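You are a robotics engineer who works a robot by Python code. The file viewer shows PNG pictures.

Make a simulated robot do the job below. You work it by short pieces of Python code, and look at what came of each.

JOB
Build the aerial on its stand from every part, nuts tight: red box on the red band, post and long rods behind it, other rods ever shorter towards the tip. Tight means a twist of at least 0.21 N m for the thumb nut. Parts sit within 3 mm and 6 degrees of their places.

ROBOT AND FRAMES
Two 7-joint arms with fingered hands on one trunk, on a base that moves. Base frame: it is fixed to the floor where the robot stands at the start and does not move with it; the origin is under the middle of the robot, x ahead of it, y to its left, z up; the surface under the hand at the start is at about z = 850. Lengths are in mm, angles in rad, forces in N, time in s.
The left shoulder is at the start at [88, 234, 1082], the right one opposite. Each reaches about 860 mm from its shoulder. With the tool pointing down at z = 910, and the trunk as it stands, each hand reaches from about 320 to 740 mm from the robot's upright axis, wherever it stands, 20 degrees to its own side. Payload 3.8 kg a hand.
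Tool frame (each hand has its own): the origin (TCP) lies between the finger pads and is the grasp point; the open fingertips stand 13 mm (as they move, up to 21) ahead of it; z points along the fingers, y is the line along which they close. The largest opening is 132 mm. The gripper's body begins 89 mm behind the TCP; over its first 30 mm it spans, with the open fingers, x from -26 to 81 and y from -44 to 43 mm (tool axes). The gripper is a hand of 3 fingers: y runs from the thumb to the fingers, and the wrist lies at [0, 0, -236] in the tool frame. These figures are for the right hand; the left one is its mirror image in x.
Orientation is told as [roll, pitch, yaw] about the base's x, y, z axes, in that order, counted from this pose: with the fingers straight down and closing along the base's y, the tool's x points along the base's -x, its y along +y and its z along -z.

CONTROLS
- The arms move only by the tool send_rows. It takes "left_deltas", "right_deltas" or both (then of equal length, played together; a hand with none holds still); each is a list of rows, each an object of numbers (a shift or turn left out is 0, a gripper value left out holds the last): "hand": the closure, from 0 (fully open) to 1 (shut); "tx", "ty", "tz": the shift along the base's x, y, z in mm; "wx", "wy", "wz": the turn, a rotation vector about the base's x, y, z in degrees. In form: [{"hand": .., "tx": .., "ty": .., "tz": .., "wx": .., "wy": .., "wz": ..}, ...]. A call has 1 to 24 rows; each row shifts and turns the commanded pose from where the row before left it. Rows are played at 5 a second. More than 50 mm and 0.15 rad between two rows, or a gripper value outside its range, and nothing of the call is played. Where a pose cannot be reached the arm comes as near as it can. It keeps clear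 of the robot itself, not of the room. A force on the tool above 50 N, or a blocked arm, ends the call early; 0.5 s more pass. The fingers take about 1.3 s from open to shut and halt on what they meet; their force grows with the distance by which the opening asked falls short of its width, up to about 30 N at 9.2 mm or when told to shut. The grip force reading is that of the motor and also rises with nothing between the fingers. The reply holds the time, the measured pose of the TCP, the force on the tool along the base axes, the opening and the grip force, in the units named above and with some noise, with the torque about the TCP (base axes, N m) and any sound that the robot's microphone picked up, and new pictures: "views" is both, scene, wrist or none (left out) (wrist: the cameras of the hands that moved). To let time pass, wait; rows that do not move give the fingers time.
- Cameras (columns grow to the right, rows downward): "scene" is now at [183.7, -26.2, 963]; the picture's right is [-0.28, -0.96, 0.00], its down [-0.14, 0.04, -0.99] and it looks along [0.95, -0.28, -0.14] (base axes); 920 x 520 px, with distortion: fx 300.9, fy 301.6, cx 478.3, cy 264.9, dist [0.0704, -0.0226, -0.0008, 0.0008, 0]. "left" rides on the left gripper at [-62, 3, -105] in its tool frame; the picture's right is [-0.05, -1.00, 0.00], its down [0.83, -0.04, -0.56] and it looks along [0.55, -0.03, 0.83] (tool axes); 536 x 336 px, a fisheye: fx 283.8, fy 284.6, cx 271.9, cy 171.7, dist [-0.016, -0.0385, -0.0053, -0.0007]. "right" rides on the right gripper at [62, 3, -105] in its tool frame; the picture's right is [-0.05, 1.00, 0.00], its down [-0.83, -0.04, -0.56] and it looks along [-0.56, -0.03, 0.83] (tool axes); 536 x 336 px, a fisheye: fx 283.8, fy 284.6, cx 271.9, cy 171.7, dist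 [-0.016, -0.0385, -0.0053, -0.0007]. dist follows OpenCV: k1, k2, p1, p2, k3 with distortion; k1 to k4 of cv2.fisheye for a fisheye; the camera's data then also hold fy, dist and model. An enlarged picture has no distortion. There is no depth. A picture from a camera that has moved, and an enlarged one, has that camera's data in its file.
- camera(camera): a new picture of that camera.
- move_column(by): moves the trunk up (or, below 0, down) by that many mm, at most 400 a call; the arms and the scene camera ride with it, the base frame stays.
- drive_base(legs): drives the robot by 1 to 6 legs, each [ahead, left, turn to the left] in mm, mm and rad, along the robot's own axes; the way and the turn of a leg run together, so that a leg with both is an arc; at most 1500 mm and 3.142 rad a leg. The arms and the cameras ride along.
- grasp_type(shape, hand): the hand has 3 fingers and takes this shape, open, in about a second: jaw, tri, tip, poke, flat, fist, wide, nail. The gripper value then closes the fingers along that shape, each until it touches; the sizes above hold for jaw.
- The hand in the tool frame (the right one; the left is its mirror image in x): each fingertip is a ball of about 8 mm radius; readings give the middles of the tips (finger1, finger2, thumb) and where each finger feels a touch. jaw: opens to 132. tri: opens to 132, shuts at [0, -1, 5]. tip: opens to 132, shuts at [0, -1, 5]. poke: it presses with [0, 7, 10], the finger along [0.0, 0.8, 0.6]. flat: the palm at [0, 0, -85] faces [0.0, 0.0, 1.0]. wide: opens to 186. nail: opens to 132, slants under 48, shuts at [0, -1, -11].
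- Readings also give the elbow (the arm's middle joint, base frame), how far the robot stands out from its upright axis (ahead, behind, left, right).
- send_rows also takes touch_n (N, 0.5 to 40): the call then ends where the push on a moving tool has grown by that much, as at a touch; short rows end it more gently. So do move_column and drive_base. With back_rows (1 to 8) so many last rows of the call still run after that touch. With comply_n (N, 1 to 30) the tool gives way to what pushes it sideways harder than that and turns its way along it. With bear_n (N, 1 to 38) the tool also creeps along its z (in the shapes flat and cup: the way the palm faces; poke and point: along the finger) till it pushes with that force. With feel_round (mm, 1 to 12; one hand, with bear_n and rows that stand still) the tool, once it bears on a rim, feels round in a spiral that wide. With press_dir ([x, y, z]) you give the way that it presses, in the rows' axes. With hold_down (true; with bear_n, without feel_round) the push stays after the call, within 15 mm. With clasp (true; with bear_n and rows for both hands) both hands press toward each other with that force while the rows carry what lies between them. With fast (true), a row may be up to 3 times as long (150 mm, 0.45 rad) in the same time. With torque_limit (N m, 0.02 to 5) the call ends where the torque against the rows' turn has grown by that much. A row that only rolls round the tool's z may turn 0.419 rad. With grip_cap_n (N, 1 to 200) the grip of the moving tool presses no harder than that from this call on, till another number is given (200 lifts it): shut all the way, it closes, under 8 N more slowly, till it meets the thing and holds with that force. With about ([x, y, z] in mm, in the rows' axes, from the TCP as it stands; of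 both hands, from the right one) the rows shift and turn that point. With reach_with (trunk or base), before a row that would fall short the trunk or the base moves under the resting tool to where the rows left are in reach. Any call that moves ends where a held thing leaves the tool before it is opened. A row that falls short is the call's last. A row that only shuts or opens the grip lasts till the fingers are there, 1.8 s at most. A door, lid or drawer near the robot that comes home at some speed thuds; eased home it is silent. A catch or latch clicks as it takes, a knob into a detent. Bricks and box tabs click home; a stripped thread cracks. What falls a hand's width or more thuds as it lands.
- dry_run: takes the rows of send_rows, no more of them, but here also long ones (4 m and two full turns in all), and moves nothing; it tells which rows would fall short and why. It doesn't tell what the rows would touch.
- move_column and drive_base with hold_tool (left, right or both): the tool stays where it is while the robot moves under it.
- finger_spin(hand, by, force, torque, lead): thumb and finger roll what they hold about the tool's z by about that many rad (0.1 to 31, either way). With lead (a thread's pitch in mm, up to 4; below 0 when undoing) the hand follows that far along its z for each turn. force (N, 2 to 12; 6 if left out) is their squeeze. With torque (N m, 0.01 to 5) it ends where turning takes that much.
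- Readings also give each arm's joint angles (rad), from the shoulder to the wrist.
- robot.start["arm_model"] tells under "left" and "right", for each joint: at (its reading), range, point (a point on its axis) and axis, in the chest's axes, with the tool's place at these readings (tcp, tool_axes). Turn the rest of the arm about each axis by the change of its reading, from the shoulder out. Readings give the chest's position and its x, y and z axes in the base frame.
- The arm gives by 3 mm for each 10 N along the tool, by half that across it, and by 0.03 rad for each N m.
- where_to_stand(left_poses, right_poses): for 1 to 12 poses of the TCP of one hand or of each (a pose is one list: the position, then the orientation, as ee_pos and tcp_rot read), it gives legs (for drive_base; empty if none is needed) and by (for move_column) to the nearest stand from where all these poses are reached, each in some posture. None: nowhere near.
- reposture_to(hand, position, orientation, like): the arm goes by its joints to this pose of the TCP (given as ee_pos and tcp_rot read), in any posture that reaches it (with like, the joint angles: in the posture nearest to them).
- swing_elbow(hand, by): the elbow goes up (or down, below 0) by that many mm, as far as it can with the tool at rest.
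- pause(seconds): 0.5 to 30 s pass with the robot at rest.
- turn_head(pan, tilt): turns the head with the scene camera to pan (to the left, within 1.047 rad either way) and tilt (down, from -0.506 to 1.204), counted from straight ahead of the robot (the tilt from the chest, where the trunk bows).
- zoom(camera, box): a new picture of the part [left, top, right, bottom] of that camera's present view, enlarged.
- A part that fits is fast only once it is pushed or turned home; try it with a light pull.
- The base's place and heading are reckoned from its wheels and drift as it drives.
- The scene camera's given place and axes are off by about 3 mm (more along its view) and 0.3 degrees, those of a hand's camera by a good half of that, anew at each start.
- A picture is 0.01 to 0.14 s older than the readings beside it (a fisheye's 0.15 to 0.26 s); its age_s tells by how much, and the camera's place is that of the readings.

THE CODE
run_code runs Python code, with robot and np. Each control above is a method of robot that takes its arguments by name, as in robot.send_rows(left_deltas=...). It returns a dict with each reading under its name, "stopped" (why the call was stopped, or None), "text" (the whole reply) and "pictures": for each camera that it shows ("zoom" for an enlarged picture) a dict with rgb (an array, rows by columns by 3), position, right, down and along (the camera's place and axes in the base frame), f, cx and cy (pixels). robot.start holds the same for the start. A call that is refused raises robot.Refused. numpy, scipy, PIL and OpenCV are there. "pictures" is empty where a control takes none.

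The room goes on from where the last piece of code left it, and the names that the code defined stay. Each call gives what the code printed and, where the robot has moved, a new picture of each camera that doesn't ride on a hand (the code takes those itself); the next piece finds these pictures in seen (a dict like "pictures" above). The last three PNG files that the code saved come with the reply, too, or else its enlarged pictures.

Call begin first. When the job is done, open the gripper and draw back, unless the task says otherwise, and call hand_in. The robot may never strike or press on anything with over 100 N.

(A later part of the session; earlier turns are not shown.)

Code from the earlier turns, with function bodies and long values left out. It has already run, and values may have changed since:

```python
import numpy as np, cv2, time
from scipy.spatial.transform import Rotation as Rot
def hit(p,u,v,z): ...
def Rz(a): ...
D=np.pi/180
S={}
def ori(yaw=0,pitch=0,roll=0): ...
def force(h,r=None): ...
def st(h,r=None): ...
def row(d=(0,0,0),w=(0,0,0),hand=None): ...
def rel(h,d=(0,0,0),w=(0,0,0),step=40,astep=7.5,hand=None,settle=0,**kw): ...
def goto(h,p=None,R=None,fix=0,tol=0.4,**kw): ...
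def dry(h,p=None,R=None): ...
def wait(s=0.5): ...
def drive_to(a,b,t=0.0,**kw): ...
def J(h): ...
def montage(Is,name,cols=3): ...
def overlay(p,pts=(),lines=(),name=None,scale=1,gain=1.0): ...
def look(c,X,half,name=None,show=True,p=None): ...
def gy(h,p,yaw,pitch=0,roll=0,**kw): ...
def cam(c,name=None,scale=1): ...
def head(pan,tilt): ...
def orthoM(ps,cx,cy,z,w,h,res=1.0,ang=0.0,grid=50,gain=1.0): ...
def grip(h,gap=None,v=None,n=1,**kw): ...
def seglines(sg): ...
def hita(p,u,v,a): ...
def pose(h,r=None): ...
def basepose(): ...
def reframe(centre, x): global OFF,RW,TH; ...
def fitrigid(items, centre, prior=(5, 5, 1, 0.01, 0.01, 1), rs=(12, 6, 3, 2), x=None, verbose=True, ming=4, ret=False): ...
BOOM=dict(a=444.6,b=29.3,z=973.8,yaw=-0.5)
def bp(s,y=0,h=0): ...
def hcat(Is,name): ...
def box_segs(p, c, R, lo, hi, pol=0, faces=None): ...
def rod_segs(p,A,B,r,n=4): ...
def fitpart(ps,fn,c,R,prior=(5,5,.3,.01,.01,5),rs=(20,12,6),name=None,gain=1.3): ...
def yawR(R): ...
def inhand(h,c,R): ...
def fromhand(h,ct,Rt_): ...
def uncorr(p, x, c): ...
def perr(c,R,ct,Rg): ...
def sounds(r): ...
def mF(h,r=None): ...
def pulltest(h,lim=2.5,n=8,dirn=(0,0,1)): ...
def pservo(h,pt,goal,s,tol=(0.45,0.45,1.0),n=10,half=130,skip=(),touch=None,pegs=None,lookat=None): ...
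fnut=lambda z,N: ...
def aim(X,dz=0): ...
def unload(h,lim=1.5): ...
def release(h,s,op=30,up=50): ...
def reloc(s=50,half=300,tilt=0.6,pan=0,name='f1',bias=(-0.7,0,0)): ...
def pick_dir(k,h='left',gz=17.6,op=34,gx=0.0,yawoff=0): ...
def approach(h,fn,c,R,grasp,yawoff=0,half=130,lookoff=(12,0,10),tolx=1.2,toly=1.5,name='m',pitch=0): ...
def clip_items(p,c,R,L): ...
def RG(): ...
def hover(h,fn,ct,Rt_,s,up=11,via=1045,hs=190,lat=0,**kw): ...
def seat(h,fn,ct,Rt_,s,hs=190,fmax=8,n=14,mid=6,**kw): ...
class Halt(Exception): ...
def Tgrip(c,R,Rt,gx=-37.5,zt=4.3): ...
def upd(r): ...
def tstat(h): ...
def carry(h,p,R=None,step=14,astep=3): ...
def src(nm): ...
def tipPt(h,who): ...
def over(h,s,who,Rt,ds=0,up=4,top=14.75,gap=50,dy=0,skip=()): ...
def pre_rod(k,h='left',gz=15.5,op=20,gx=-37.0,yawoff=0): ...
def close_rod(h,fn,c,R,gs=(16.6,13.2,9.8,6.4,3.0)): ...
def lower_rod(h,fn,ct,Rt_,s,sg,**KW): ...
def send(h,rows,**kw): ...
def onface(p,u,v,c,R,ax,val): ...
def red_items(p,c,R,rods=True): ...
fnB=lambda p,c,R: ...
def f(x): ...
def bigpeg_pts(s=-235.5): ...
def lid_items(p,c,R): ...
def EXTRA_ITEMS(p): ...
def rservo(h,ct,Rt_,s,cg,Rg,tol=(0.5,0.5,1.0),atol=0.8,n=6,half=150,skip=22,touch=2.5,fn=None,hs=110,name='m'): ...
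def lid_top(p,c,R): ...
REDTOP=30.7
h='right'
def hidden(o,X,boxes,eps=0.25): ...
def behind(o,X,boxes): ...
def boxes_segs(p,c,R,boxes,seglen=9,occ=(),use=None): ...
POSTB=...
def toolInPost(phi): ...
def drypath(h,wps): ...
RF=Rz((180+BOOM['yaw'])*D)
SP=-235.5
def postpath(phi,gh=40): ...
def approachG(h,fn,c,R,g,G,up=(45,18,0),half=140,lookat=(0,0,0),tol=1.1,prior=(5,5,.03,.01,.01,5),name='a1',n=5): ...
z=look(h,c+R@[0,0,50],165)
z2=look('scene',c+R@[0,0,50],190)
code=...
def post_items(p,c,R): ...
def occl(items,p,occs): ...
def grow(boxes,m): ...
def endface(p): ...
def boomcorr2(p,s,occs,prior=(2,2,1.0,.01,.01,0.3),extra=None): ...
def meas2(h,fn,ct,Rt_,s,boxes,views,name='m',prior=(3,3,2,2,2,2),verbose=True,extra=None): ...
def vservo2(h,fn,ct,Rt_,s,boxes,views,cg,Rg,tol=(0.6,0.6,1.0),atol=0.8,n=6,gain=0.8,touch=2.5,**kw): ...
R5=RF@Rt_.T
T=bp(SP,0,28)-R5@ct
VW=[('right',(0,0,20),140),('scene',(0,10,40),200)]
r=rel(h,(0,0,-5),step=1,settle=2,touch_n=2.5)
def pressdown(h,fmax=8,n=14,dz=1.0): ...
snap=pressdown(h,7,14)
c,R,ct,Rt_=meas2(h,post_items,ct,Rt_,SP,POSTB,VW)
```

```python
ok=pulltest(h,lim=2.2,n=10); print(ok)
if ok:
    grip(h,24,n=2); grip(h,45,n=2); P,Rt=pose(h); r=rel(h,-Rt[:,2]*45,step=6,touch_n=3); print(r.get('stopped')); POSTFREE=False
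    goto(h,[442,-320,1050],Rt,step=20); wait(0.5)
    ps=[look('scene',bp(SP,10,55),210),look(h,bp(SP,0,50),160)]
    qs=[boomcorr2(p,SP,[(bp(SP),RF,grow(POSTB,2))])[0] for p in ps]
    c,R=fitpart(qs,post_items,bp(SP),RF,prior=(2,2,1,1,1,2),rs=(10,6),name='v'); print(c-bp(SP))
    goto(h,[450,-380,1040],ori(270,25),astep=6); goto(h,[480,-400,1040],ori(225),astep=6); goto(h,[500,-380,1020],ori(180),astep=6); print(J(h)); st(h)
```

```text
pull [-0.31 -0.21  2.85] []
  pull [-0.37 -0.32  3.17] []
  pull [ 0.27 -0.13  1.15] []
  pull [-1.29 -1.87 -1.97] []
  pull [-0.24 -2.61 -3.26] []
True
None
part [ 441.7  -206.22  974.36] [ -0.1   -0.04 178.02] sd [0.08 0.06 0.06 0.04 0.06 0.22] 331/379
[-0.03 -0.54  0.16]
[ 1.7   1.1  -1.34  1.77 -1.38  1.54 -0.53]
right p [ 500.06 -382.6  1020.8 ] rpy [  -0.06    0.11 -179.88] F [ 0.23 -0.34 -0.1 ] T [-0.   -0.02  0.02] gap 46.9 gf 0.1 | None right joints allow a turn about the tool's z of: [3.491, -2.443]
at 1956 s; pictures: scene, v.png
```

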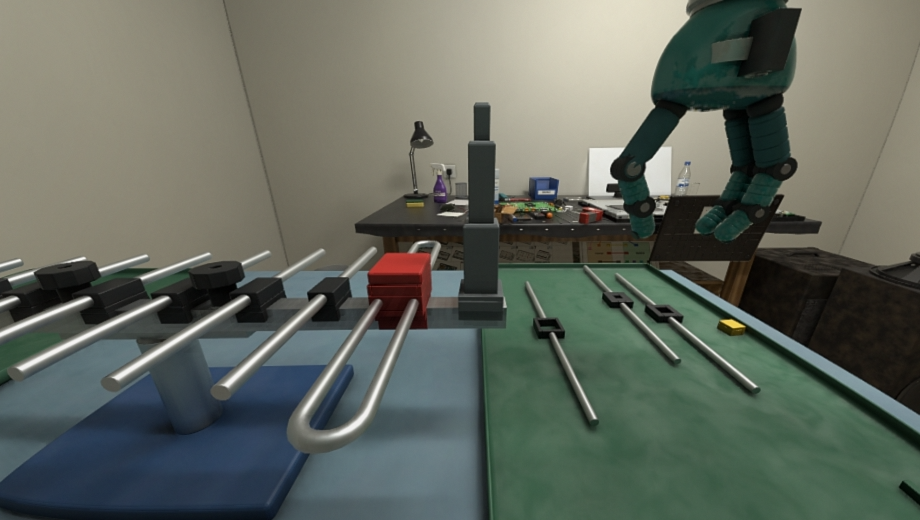

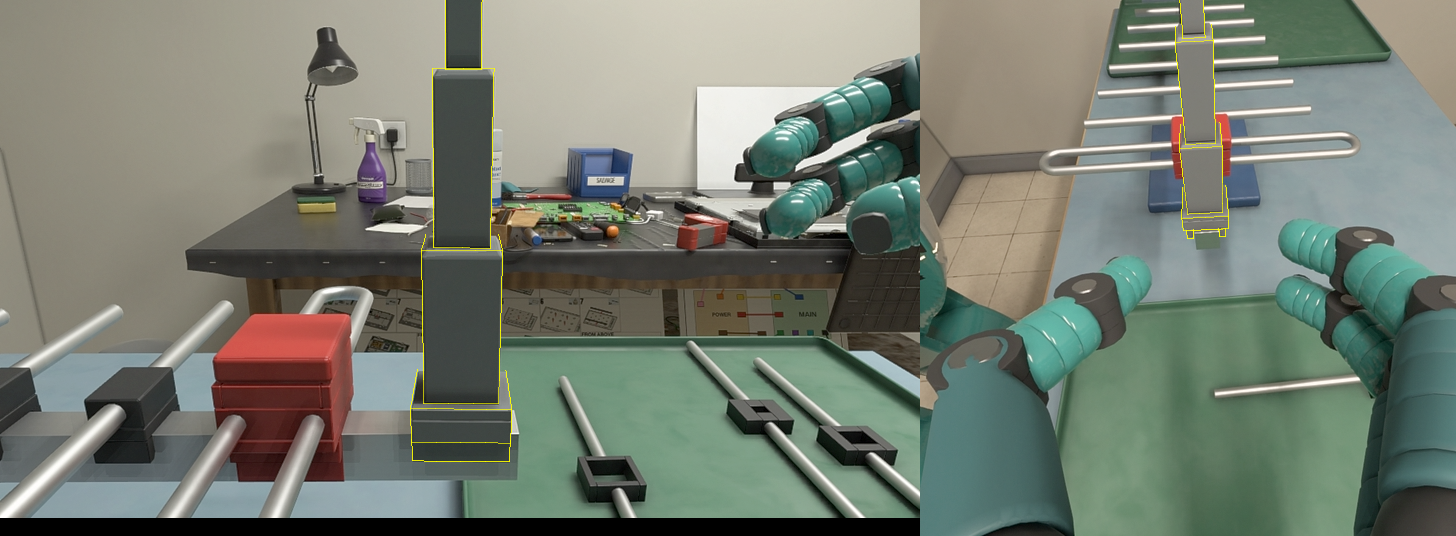

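```python
print(cam('scene')['position'],basepose())
RF_={'big':(588,-303),'mid':(626,-474),'small':(668,-429),'cap':(589,-535)}
PR={}
grip(h,50)
for k,P_ in (('big',[560,-303,935]),('mid',[598,-470,935]),('cap',[562,-535,935])):
    gy(h,[P_[0],P_[1],960],180); gy(h,P_,180); wait(0.7); PR[k]=look(h,[*RF_[k],862],60)
    if k=='mid': PR['small']=look(h,[*RF_['small'],862],60); PRW=cam(h)
gy(h,[520,-560,1040],180)
aim([610,-420,860]); wait(0.5)
SR={k:look('scene',[*RF_[k],860],32) for k in RF_}
montage([overlay(PR[k],gain=1.7) for k in RF_],'v',cols=2); montage([overlay(SR[k],gain=1.7) for k in RF_],'w',cols=2)
sc=look('scene',[620,-410,860],200); orthoM([sc],630,-410,860,360,400,res=0.45,grid=20).save('o.png')
```

```text
[ 235.82 -200.1  1078.61] (np.float64(40.06196177311576), np.float64(-198.9325820365563), np.float64(-0.0023366607779178317))
at 1966 s; pictures: scene, v.png, w.png, o.png
```

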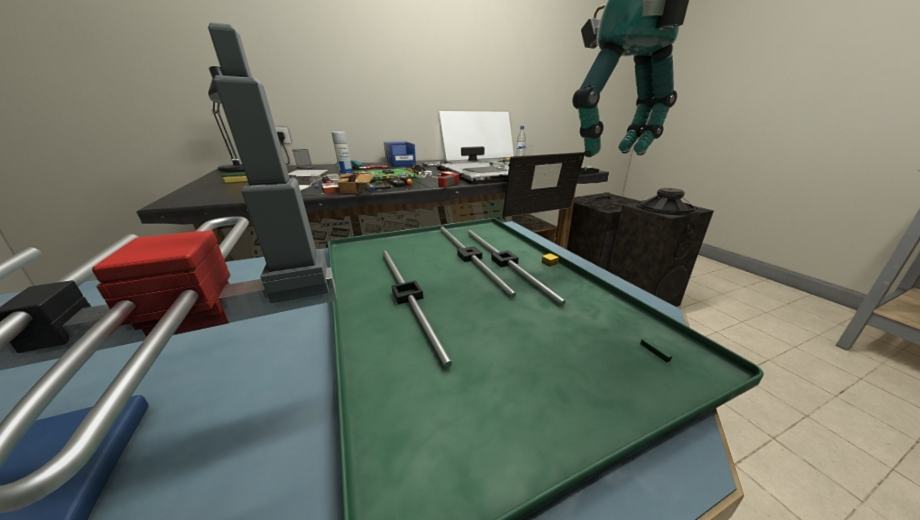

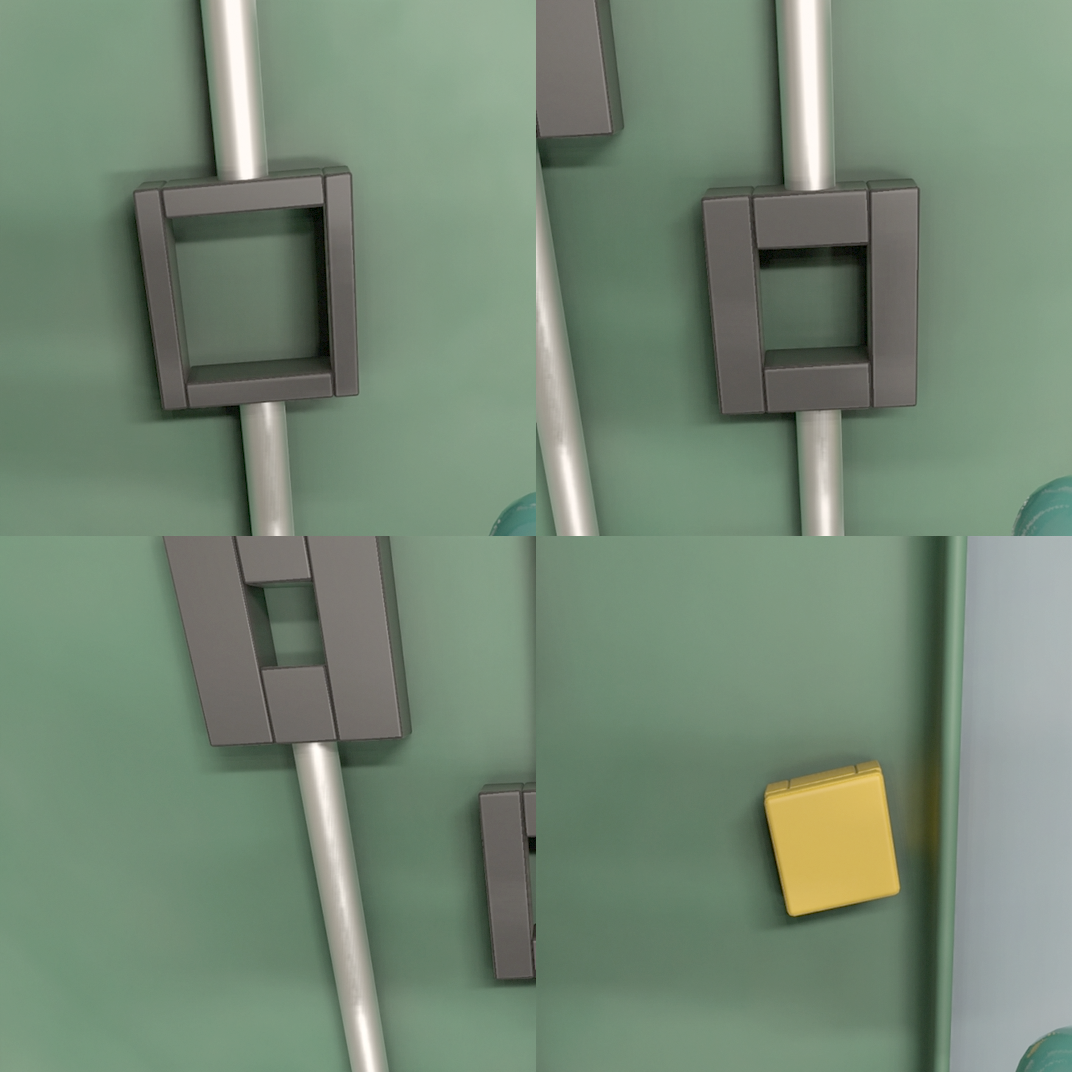

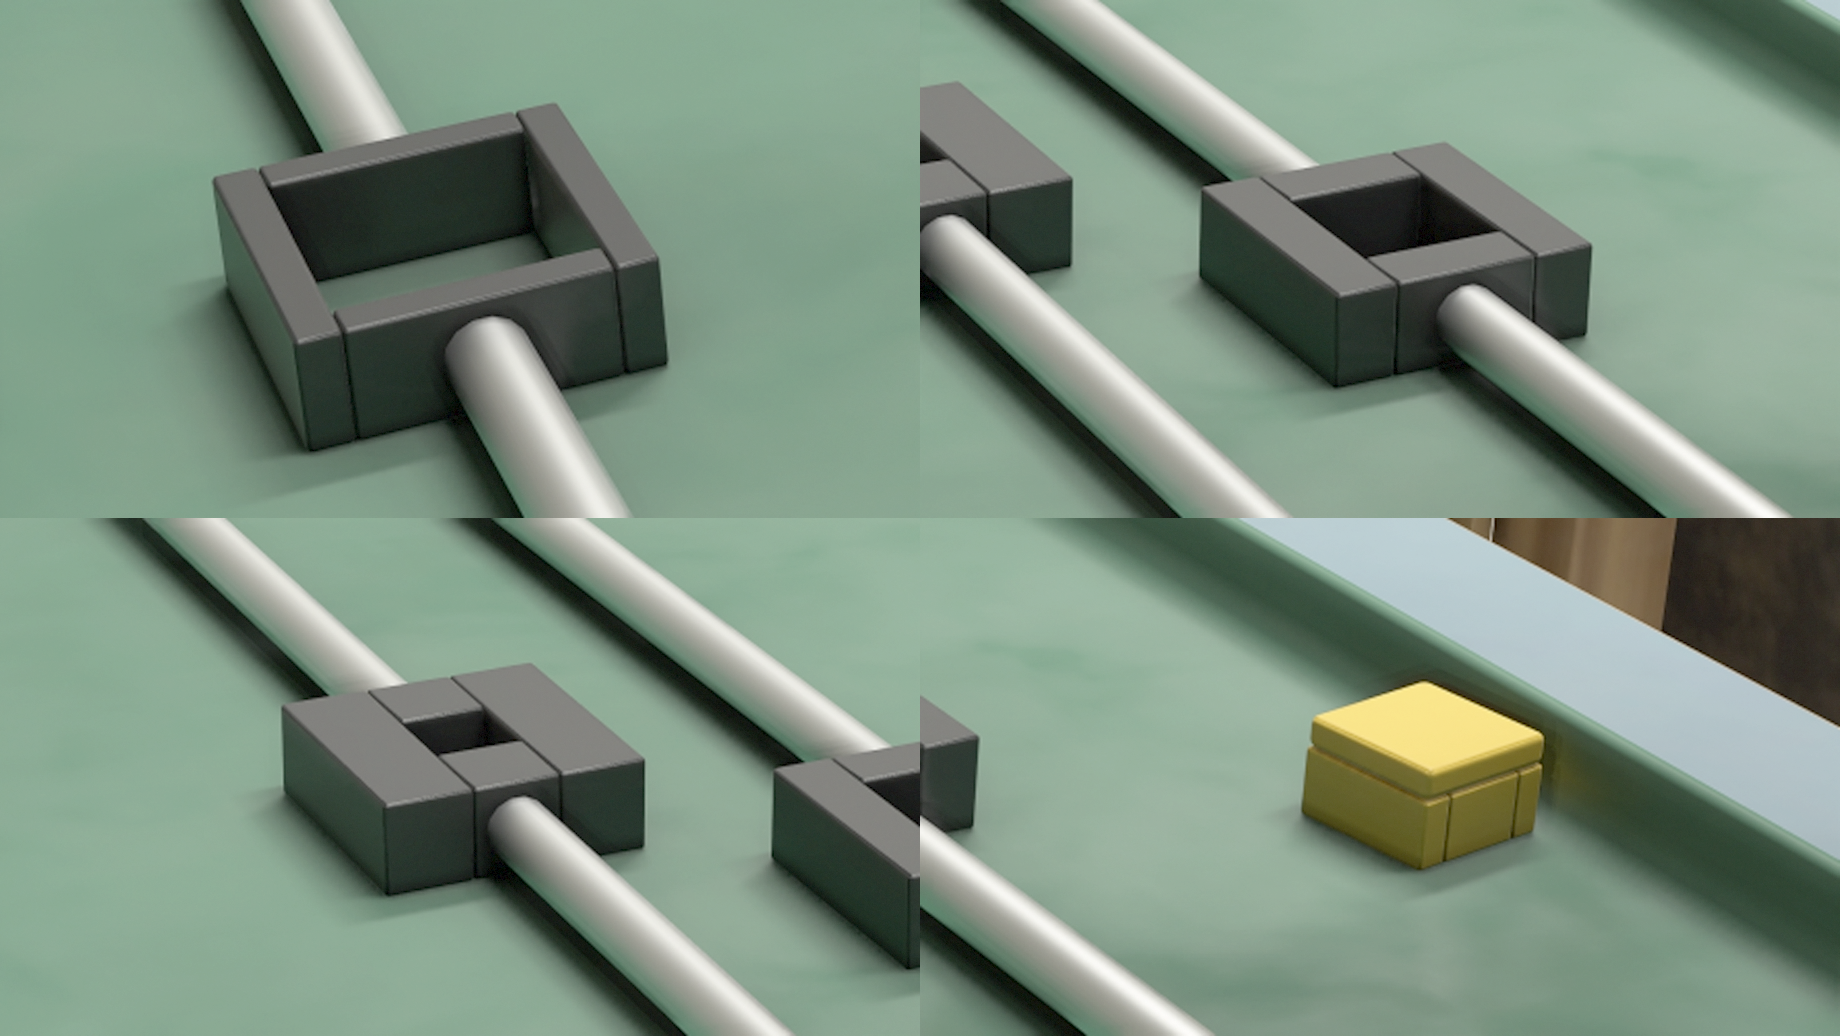

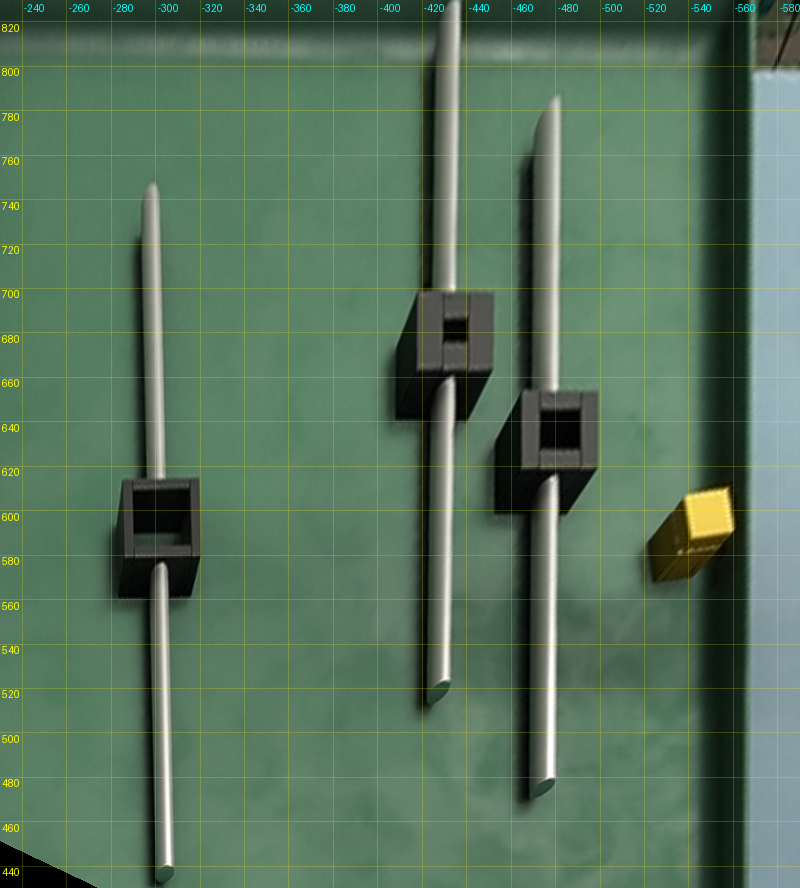

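```python
def quad(p,uvs,z):
    X=np.array([hit(p,u,v,z) for u,v in uvs]); e1=(X[0]+X[1]-X[2]-X[3])/2; e2=(X[0]+X[3]-X[1]-X[2])/2
    print('  c',X.mean(0),'L',np.linalg.norm(e1).round(2),np.linalg.norm(e2).round(2),'yaw',np.degrees(np.arctan2(e1[1],e1[0])).round(2))
print('big'); quad(PR['big'],[(134,192),(353,173),(359,396),(164,410)],865.4); quad(PR['big'],[(165,217),(326,204),(333,373),(186,385)],865.4)
print('mid'); quad(PR['mid'],[(701-536,199),(919-536,189),(917-536,406),(722-536,414)],865.4); quad(PR['mid'],[(757-536,249),(869-536,243),(870-536,364),(763-536,369)],865.4)
print('small'); quad(PR['small'],[(245,584-536),(312,579-536),(326,666-536),(261,670-536)],865.4)
print('cap'); quad(PR['cap'],[(764-536,795-536),(883-536,770-536),(901-536,893-536),(789-536,917-536)],866)
print('scene big'); quad(SR['big'],[(213,177),(557,101),(660,260),(296,343)],865.4); quad(SR['big'],[(213,177),(557,101),(668,363),(310,451)],853.4)
for uv in ((1422-920,868-518),(1535-920,830-518),(1301-920,812-518)): print(hit(SR['cap'],*uv,853.4))
X0=hit(SR['cap'],1422-920,868-518,853.4)
for uv in ((1432-920,774-518),(1429-920,800-518)): print(hita(SR['cap'],*uv,X0[0]))
X0=hit(SR['big'],310,451,853.4); print(X0,hita(SR['big'],296,343,X0[0]))
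```

```text
big
  c [ 586.15 -300.    865.4 ] L 34.26 34.28 yaw 0.95
  c [ 586.25 -300.01  865.4 ] L 26.2 25.54 yaw 1.01
mid
  c [ 625.5  -475.72  865.4 ] L 34.11 34.24 yaw -0.01
  c [ 625.48 -475.71  865.4 ] L 19.06 18.21 yaw -0.92
small
  c [ 669.5  -429.27  865.4 ] L 11.88 11.15 yaw -1.04
cap
  c [ 587.07 -539.82  866.  ] L 19.46 19.36 yaw 8.22
scene big
  c [ 587.45 -301.07  865.4 ] L 34.07 33.68 yaw 1.18
  c [ 599.07 -303.04  853.4 ] L 55.17 34.73 yaw -3.08
[ 578.23 -533.24  853.4 ]
[ 580.8  -551.48  853.4 ]
[ 596.56 -529.73  853.4 ]
[ 578.23 -533.13  865.29]
[ 578.23 -533.12  862.03]
[ 571.19 -284.71  853.4 ] [ 571.19 -284.76  864.88]
at 1966 s; pictures: none, as the robot has not moved
```

```python
code='''
def collar_boxes(hw): return [((-17,hw,0),(17,17,12)),((-17,-17,0),(17,-hw,12)),((hw,-hw,0),(17,hw,12)),((-17,-hw,0),(-hw,hw,12))]
def collar_fn(hw,occ=lambda:[],rodlen=110):
    def fn(p,c,R):
        c=np.array(c,float); o=R.T@(p['position']-c)
        sg=box_segs(p,c,R,(-17,-17,0),(17,17,12),pol=0)
        sg=[(a+(b-a)*i/3,a+(b-a)*(i+1)/3,cc,0) for a,b,cc,_ in sg for i in range(3)]
        keep=[]
        for q in sg:
            m=R.T@((q[0]+q[1])/2-c)
            if abs(abs(m[0])-17)<0.1 and abs(m[1])<3: continue
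            keep.append(q)
        inn=[c+R@np.array(q) for q in ((-hw,-hw,12),(hw,-hw,12),(hw,hw,12),(-hw,hw,12))]
        it=[(p,keep,3,(.3,.5,.2))]
        if o[2]>25: it.append((p,[(inn[i],inn[(i+1)%4],c+R@[0,0,12],0) for i in range(4)],5,(.3,.5,.2)))
        rs=[]
        for s in(1,-1):
            x0=19 if s*o[0]>-17 else 19+(abs(o[0])-17)*9/max(abs(o[2]-6),10)+2
            if x0<rodlen-10: rs+=rod_segs(p,c+R@[s*x0,0,6],c+R@[s*rodlen,0,6],3.9,n=6)
        it.append((p,[(a,b,cc,0) for a,b,cc,_ in rs],2,(1,-.3,.3)))
        return occl(it,p,occ())
    return fn
def floor_feel(h,zmin=867.0,n=7):
    for i in range(n):
        r=send(h,[row((0,0,-0.7)),row(),row(),row()]); F=mF(h); print('  feel',pose(h)[0],F,S.get(h+'_touch'))
        if F[2]>0.9 or S.get(h+'_touch') or pose(h)[0][2]<zmin: break
def pre_collar(h,hw,c,yaw,op=42,fn=None,half=120):
    fn=fn or collar_fn(hw); c=np.array([c[0],c[1],853.4]); R=Rz(yaw*D); G=ori(180)
    grip(h,op,grip_cap_n=200); P=pose(h)[0]
    gy(h,[c[0],c[1],min(P[2],1000)],180+yaw); gy(h,c+[0,0,80],180+yaw)
    out=approachG(h,fn,c,R,np.array([0,0,18.0]),G,up=(35,14,0),half=half,lookat=(8,0,6),tol=1.0)
    return fn,out
'''
open('/workdir/lib42.py','w').write(code); exec(code)
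aim([586,-300,860])
fn,out=pre_collar(h,12.7,(586.3,-300.2),1.0); floor_feel(h); st(h)
overlay(look('scene',[586,-300,865],45),gain=1.4,name='w')
```

```text
part [ 586.55 -301.07  853.41] [0.   0.   1.18] sd [0.07 0.04 0.03 0.01 0.01 0.06] 90/100
 err [ 1.52 -2.6   0.61] [ 0.17 -0.11  0.15]
part [ 587.2  -301.49  853.41] [0.   0.   1.23] sd [0.06 0.04 0.03 0.01 0.01 0.06] 80/95
 err [0.6  2.58 0.11] [ 0.17 -0.11  0.19]
part [ 587.48 -300.98  853.42] [0.   0.   1.22] sd [0.06 0.04 0.03 0.01 0.01 0.06] 75/85
 err [ 1.47  0.23 -0.88] [-0.46  0.05 -0.38]
part [ 586.99 -302.23  853.42] [0.   0.   1.22] sd [0.06 0.04 0.03 0.01 0.01 0.06] 77/89
 err [-1.34 -2.27 -0.28] [ 0.12 -0.17  0.12]
part [ 585.62 -301.63  853.44] [0.   0.   1.12] sd [0.06 0.05 0.03 0.01 0.01 0.06] 55/82
 err [-0.15  0.72  0.74] [ 0.12 -0.17  0.02]
  feel [ 585.77 -302.35  870.7 ] [-0.27 -0.26  0.1 ] None
  feel [ 585.74 -302.25  870.7 ] [0.17 0.05 0.02] None
  feel [ 585.77 -302.35  870.7 ] [ 0.17 -0.07  0.  ] None
  feel [ 585.27 -302.42  868.4 ] [-0.03  0.26 -0.01] None
  feel [ 585.24 -302.32  868.  ] [ 0.31 -0.26  1.99] [[13.0, 29.4, 13.7], [-9.7, 28.8, 15.1], None]
right p [ 585.24 -302.32  868.  ] rpy [   0.23   -0.17 -178.91] F [-0.04  0.41  2.5 ] T [-0.02  0.   -0.02] gap 42.7 gf 0.0 | None left_mean force: [-0.02, 0.0, 0.16] | right_mean force: [0.21, -0.35, 1.99] | right_touch: [[13.0, 29.4, 13.7], [-9.7, 28.8, 15.1], -] | right joints allow a turn about the tool's z of: [3.665, -2.269]
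at 1984 s; pictures: scene, a1.png, w.png
```

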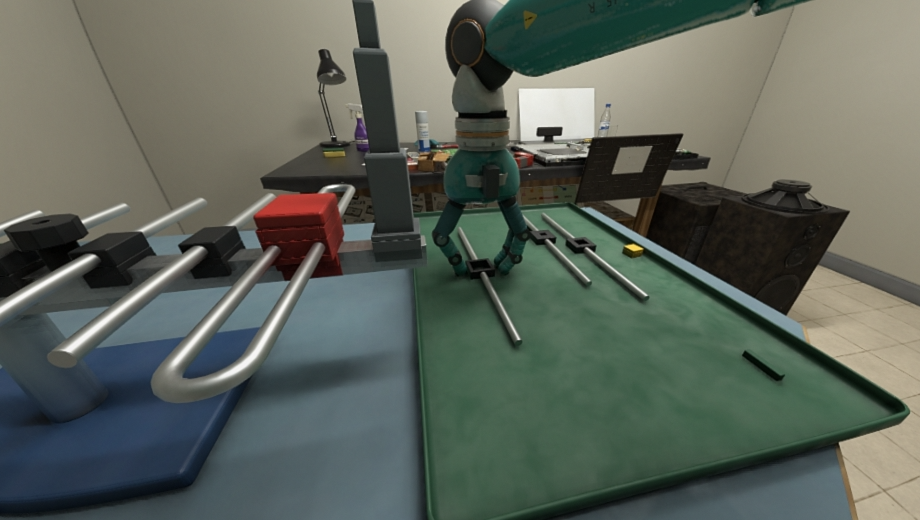

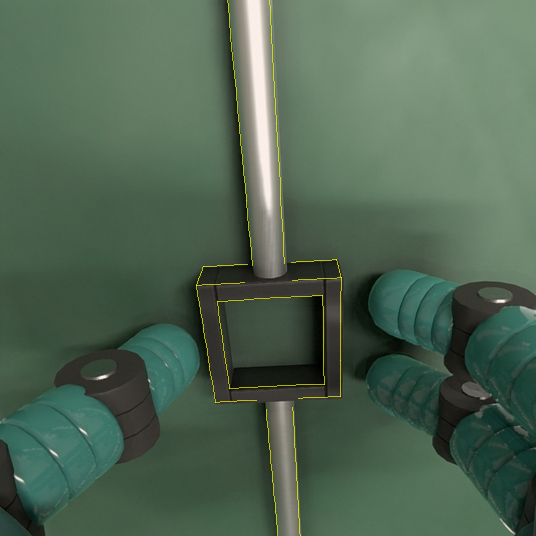

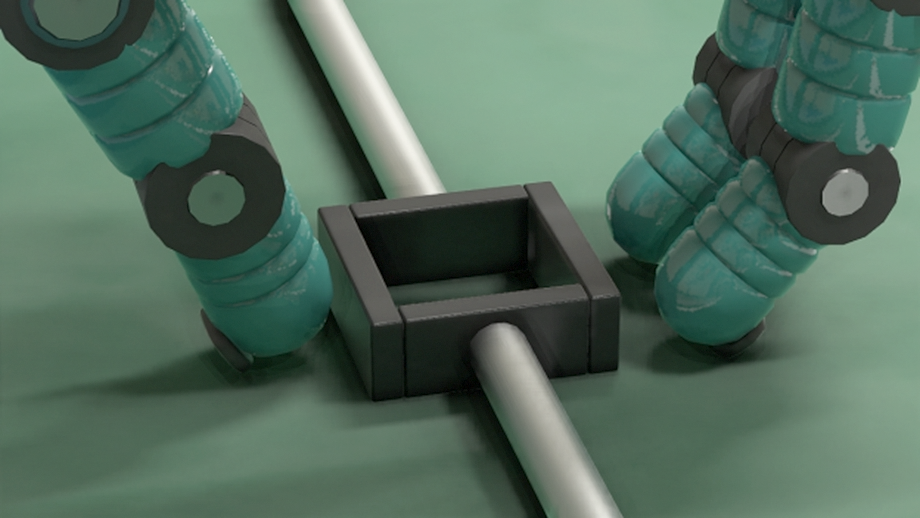

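```python
def close_collar(h,fn,c,R,gs=(38.6,35.2,31.8,28.4,25.0),back=0.6,half=130,hs=60):
    send(h,[row((0,0,back)),row(),row()]); ct,Rt_=inhand(h,c,R); print(ct,mF(h))
    for g in gs: grip(h,g,n=2); tstat(h)
    rel(h,(0,0,20),step=3); wait(0.7); tstat(h); st(h)
    c,R=fromhand(h,ct,Rt_); z=look(h,c+[8,0,6],half); z2=look('scene',c+[0,0,6],hs)
    c,R=fitpart([z],fn,c,R,prior=(3,3,2,2,2,3),rs=(16,10,6)); ct,Rt_=inhand(h,c,R); print(ct,Rot.from_matrix(Rt_@ori(180)).as_rotvec()/D)
    hcat([overlay(q,lines=[l for it in fn(q,c,R) for l in seglines(it[1])],gain=1.3) for q in (z,z2)],'v')
    return ct,Rt_
ct,Rt_=close_collar(h,fn,*out)
```

```text
[ 0.47 -0.53 14.56] [0.26 0.31 1.2 ]
1986.2 38.5 0.0 [[11.1, 28.0, 15.6], None, [1.6, -32.0, 15.5]]
Traceback (most recent call last):
  File "code176", line 9, in <module>
    ct,Rt_=close_collar(h,fn,*out)
           ~~~~~~~~~~~~^^^^^^^^^^^
  File "code176", line 3, in close_collar
    for g in gs: grip(h,g,n=2); tstat(h)
                 ~~~~^^^^^^^^^
Halt: stopped in row 2 (right hand): the held thing left the tool; the commanded pose is now the measured one | left_mean force: [0.04, 0.5, 0.16] | right_mean force: [0.12, -0.11, 0.46] | right_touch: [-, [-10.0, 24.4, 14.7], -] | right joints allow a turn about the tool's z of: [3.665, -2.269] | stopped in row 2 (right hand): the held thing left the tool; the commanded pose is now the measured one
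at 1987 s; pictures: scene
```

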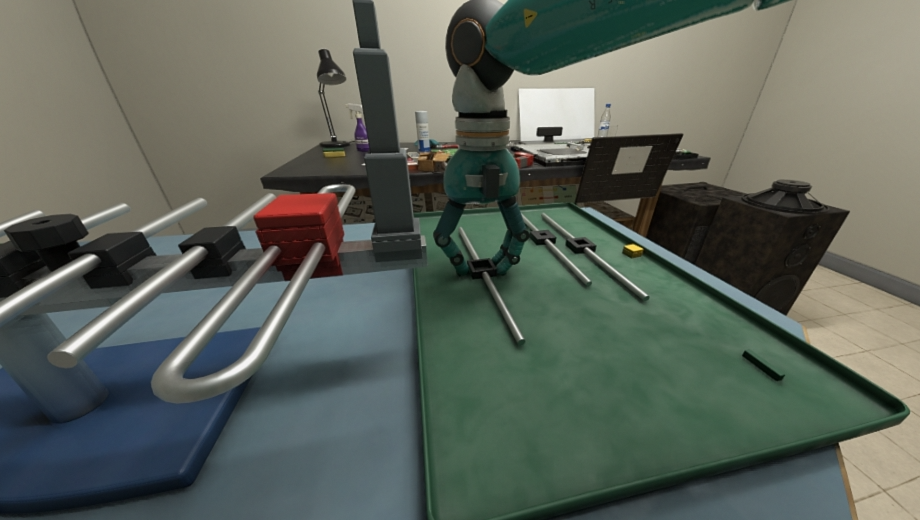

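```python
st(h); z=look(h,out[0]+[8,0,6],120); z2=look('scene',[586,-300,865],45)
c,R=fitpart([z],fn,out[0],out[1],prior=(5,5,.03,.01,.01,5),rs=(16,10,6)); print(inhand(h,c,R)[0])
hcat([overlay(q,lines=[l for it in fn(q,c,R) for l in seglines(it[1])],gain=1.3) for q in (z,z2)],'v')
```

```text
right p [ 585.2  -302.23  868.3 ] rpy [   0.11   -0.06 -178.91] F [-0.19 -0.07  1.6 ] T [-0.06  0.01  0.  ] gap 35.6 gf 0.1 | stopped in row 2 (right hand): the held thing left the tool; the commanded pose is now the measured one left_mean force: [0.04, 0.5, 0.16] | right_mean force: [0.12, -0.11, 0.46] | right_touch: [-, [-10.0, 24.4, 14.7], -] | right joints allow a turn about the tool's z of: [3.665, -2.269] | stopped in row 2 (right hand): the held thing left the tool; the commanded pose is now the measured one
part [ 588.05 -303.59  853.45] [0.   0.   1.47] sd [0.06 0.04 0.03 0.01 0.01 0.06] 63/82
[ 2.83  1.38 14.85]
at 1987 s; pictures: v.png
```

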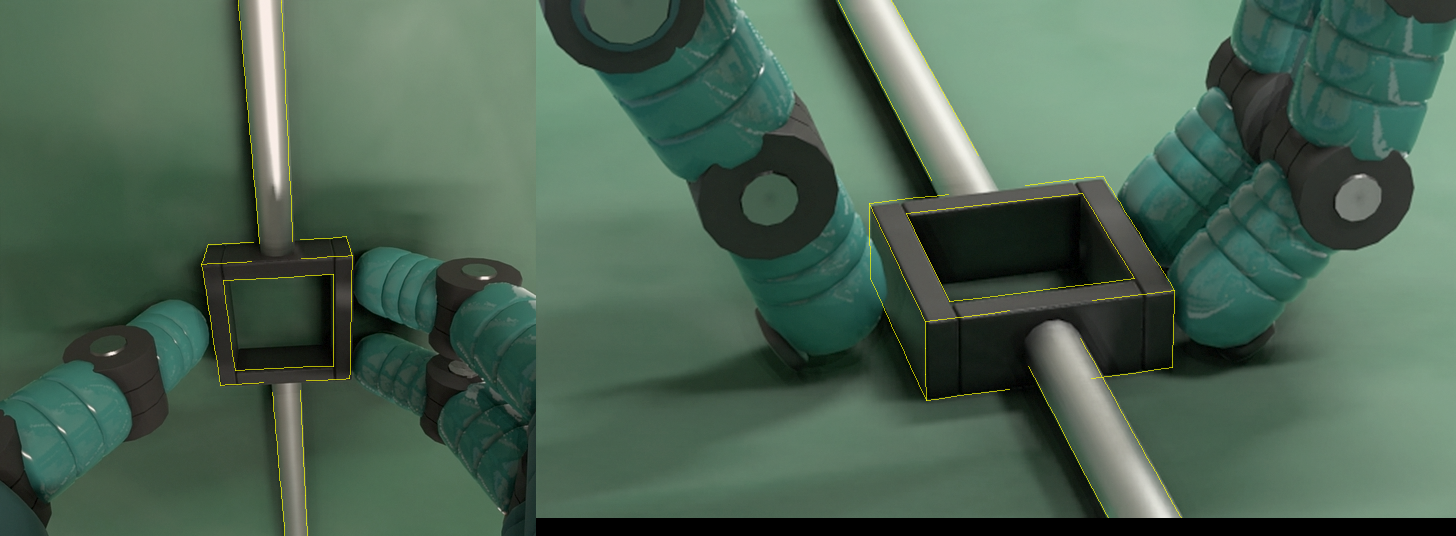

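```python
def grip_soft(h,g,n=2):
    try: return grip(h,g,n=n)
    except Halt as e:
        if 'held thing left' in str(e): print('  (note: tool reports thing left)'); return grip(h,g,n=1)
        raise
def close_collar(h,fn,c,R,gs=(38.6,35.2,31.8,28.4,25.0),back=0.6,half=130,hs=60):
    if back: send(h,[row((0,0,back)),row(),row()])
    ct,Rt_=inhand(h,c,R); print(ct,mF(h))
    for g in gs: grip_soft(h,g,n=2); tstat(h)
    rel(h,(0,0,20),step=3); wait(0.7); tstat(h); st(h)
    c,R=fromhand(h,ct,Rt_); z=look(h,c+[8,0,6],half); z2=look('scene',c+[0,0,6],hs)
    c,R=fitpart([z],fn,c,R,prior=(3,3,2,2,2,3),rs=(16,10,6)); ct,Rt_=inhand(h,c,R); print(ct,Rot.from_matrix(Rt_@ori(180)).as_rotvec()/D)
    hcat([overlay(q,lines=[l for it in fn(q,c,R) for l in seglines(it[1])],gain=1.3) for q in (z,z2)],'v')
    return ct,Rt_
grip_soft(h,38.8); send(h,[row((0,0,1.2)),row((2.2,0,0)),row(),row()]); wait(0.5)
z=look(h,c+[8,0,6],120); c,R=fitpart([z],fn,c,R,prior=(5,5,.03,.01,.01,5),rs=(16,10,6)); print(inhand(h,c,R)[0])
floor_feel(h,n=4)
ct,Rt_=close_collar(h,fn,c,R,gs=(35.2,31.8,28.4,25.0))
```

```text
part [ 587.48 -303.82  853.46] [0.   0.   1.51] sd [0.06 0.04 0.03 0.01 0.01 0.06] 65/84
[-1.75  1.56 16.44]
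  feel [ 589.55 -302.81  869.2 ] [-0.2  -0.2  -0.03] None
  feel [ 589.55 -302.81  868.8 ] [-0.15  0.34  1.27] [[12.6, 27.0, 15.1], [-10.3, 27.4, 15.7], [2.2, -31.0, 14.1]]
[-2.04  1.03 15.34] [ 0.41 -0.33  0.91]
1993.0 35.2 0.2 [[14.0, 24.0, 14.3], None, None]
1993.8 31.5 0.1 [[12.8, 20.8, 11.0], None, [-0.4, -17.0, 4.2]]
1994.8 31.2 8.6 [[10.3, 17.2, 4.1], [-13.1, 17.1, 4.6], [-0.3, -16.5, 3.9]]
1995.6 31.2 19.8 [[11.4, 16.6, 4.7], [-11.4, 16.4, 4.8], [0.1, -16.2, 2.8]]
1998.0 31.2 19.7 [[11.0, 17.5, 3.8], [-12.6, 17.7, 4.7], [0.2, -17.0, 2.5]]
right p [ 587.75 -304.93  889.  ] rpy [   0.11   -0.17 -178.91] F [ 0.44 -0.05 -0.3 ] T [0.01 0.   0.  ] gap 31.2 gf 19.7 | None left_mean force: [0.02, -0.2, 0.14] | right_mean force: [-0.09, 0.2, -0.2] | right_touch: [[11.0, 17.5, 3.8], [-12.6, 17.7, 4.7], [0.2, -17.0, 2.5]]
part [ 587.07 -304.49  875.94] [0.96 1.19 2.11] sd [0.18 0.08 0.28 0.52 0.49 0.08] 70/77
[-0.64 -0.48 13.06] [ 1.06 -1.02 -1.01]
at 1998 s; pictures: scene, v.png
```

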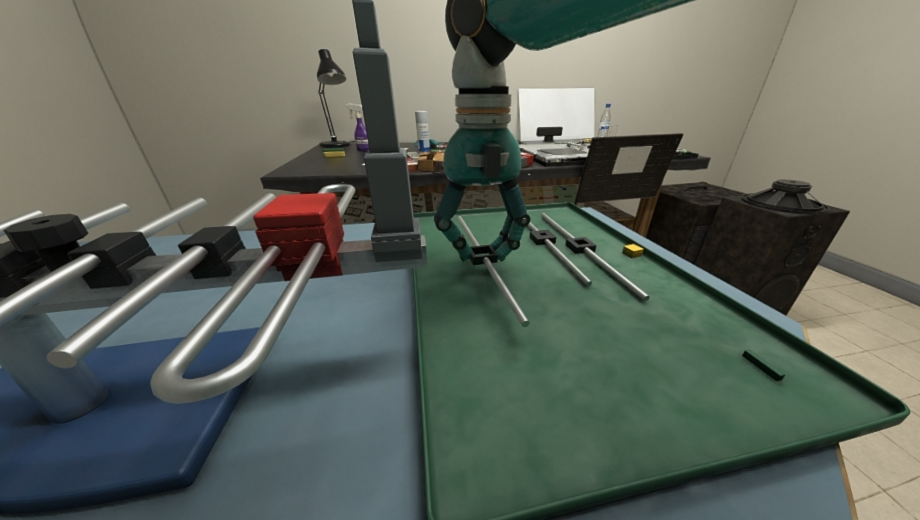

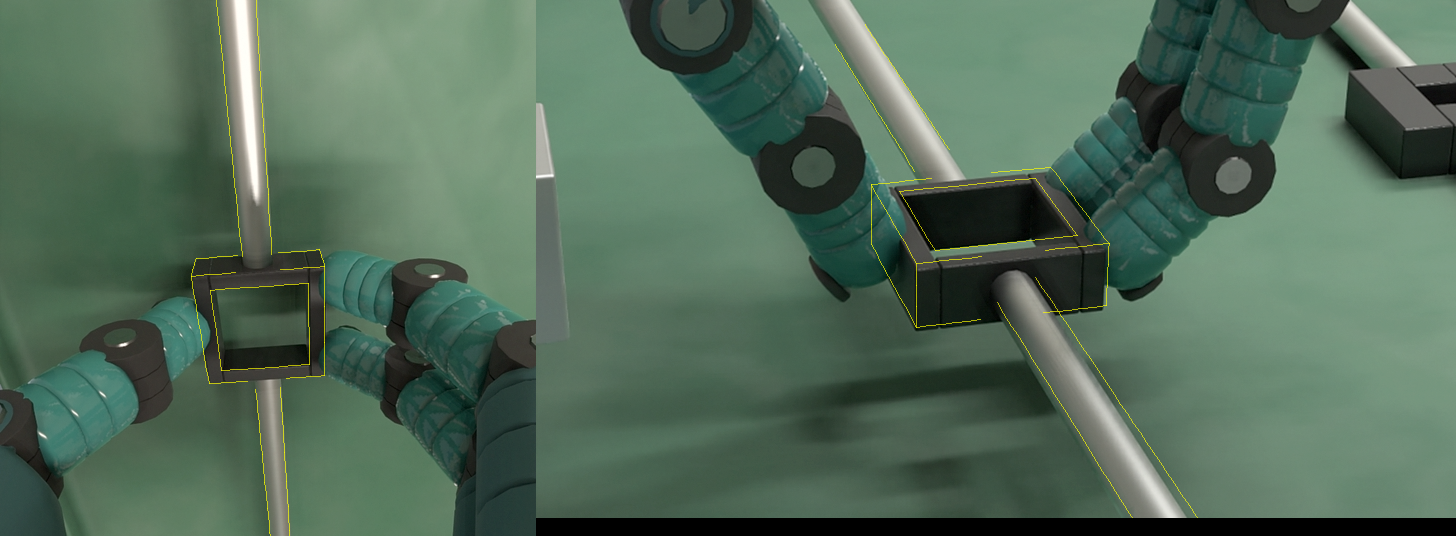

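```python
carry(h,[575,-330,1000],step=15); carry(h,[540,-350,1135],step=15); print(J(h))
drive_to(15,-150,0); tstat(h); st(h)
SP=-235.9
head(0,0.35); wait(0.6); p=look('scene',bp(-190,0,40),250)
EXP=lambda p:post_items(p,bp(SP),RF)
q,x,sd,ni,n,it=boomcorr2(p,SP,[(bp(SP),RF,POSTB)],prior=(8,8,1,.01,.01,1),extra=EXP); print(x,sd,ni,n)
overlay(q,lines=[l for i in it for l in seglines(i[1])],name='v')
T=bp(SP,0,140)+[0,0,13]; print(dry(h,T,ori(180)))
```

```text
2000.1 31.2 19.4 [[9.9, 17.1, 4.0], [-12.6, 17.9, 5.7], [0.3, -17.0, 3.4]]
2002.5 31.2 19.2 [[11.0, 17.3, 4.9], [-12.2, 17.7, 5.4], [0.2, -17.3, 2.3]]
[ 1.9   0.94 -1.27  1.43 -1.27  1.77 -0.65]
base [  15.43 -145.91    0.  ] None right_touch: [[10.3, 16.5, 5.6], [-11.8, 17.0, 5.5], [0.6, -17.0, 3.1]]
2003.4 31.2 19.9 [[10.3, 16.5, 5.6], [-11.8, 17.0, 5.5], [0.6, -17.0, 3.1]]
right p [ 509.76 -295.34 1137.  ] rpy [   0.17   -0.17 -178.79] F [ 0.16  0.16 -0.7 ] T [-0.02  0.    0.02] gap 31.2 gf 19.9 | None right_touch: [[10.3, 16.5, 5.6], [-11.8, 17.0, 5.5], [0.6, -17.0, 3.1]]
[ 0.    0.97 -0.37 -0.   -0.    0.23] [0.13 0.03 0.06 0.01 0.01 0.04] 276 360
every row is in reach
right fingertips at the last pose, as now bent (base frame): [[348.0, -370.0, 1122.0], [325.0, -363.0, 1122.0], [352.0, -324.0, 1124.0]]
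at 2005 s; pictures: scene, v.png
```

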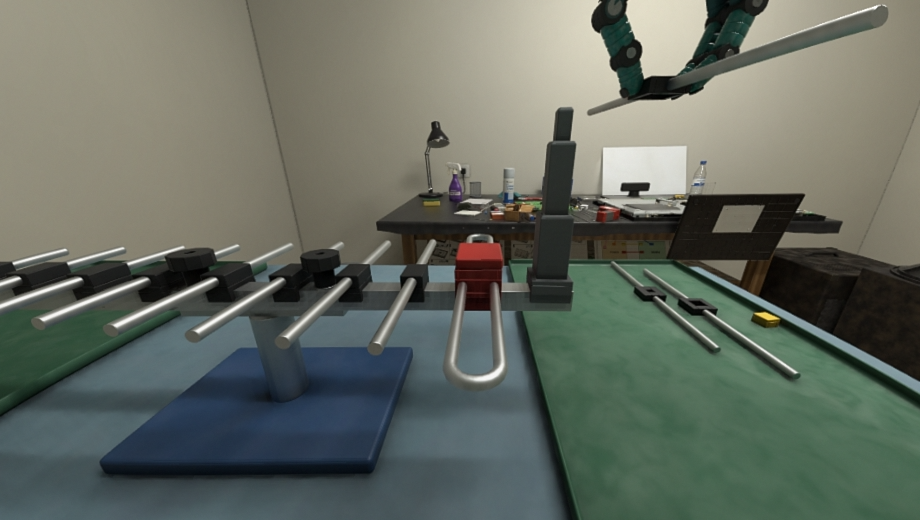

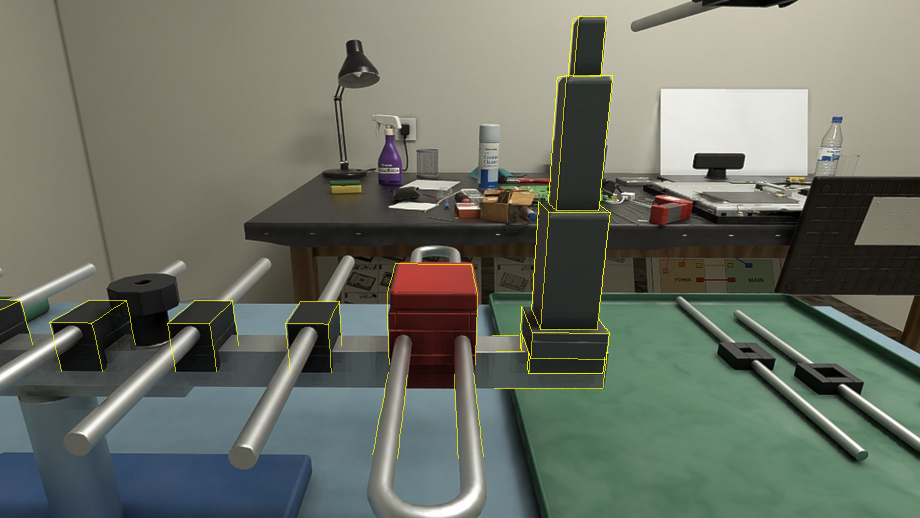

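```python
reframe(bp(SP),[x[0],x[1],0,0,0,x[5]*0.5])
RC=Rz(BOOM['yaw']*D); HW=12.7
fnC=collar_fn(HW,occ=lambda:[(bp(SP),RF,grow(POSTB,0.8))]); CB=collar_boxes(HW)+[((17,-4,2),(150,4,10)),((-150,-4,2),(-17,4,10))]
Rt=RC@Rt_.T; T=bp(SP,0,142)-Rt@ct
carry(h,[T[0],T[1]-30,1137],Rt,step=10); carry(h,T,Rt,step=6); head(-0.25,0.1); wait(0.7); print(J(h))
VW=[('right',(8,0,-12),130),('scene',(0,0,-25),170)]
c,R,ct,Rt_=meas2(h,fnC,ct,Rt_,SP,CB,VW,extra=EXP); print(perr(c,R,bp(SP,0,142),RC),ct)
```

```text
2007.5 31.2 19.4 [[10.8, 16.8, 5.5], [-12.5, 16.9, 5.0], [-0.4, -16.0, 2.6]]
2008.9 31.2 19.7 [[11.1, 17.0, 4.9], [-12.2, 16.6, 5.4], [-0.2, -17.6, 3.5]]
[ 1.97  0.81 -1.25  1.65 -1.23  1.72 -0.26]
  boom right [ 0.6   1.14 -0.25 -0.04] [0.14 0.07 0.33 0.07] 100/144
  boom scene [ 0.38 -0.15 -0.16 -0.65] [0.58 0.09 0.14 0.21] 80/91
part [ 440.56 -208.14 1116.82] [-0.85 -1.59 -0.63] sd [0.08 0.05 0.06 0.25 0.07 0.06] 112/131
(array([ 1.16,  2.05, -0.62]), array([ 0.87,  1.58, -0.  ])) [-0.83  0.24 13.22]
at 2011 s; pictures: scene, m.png
```

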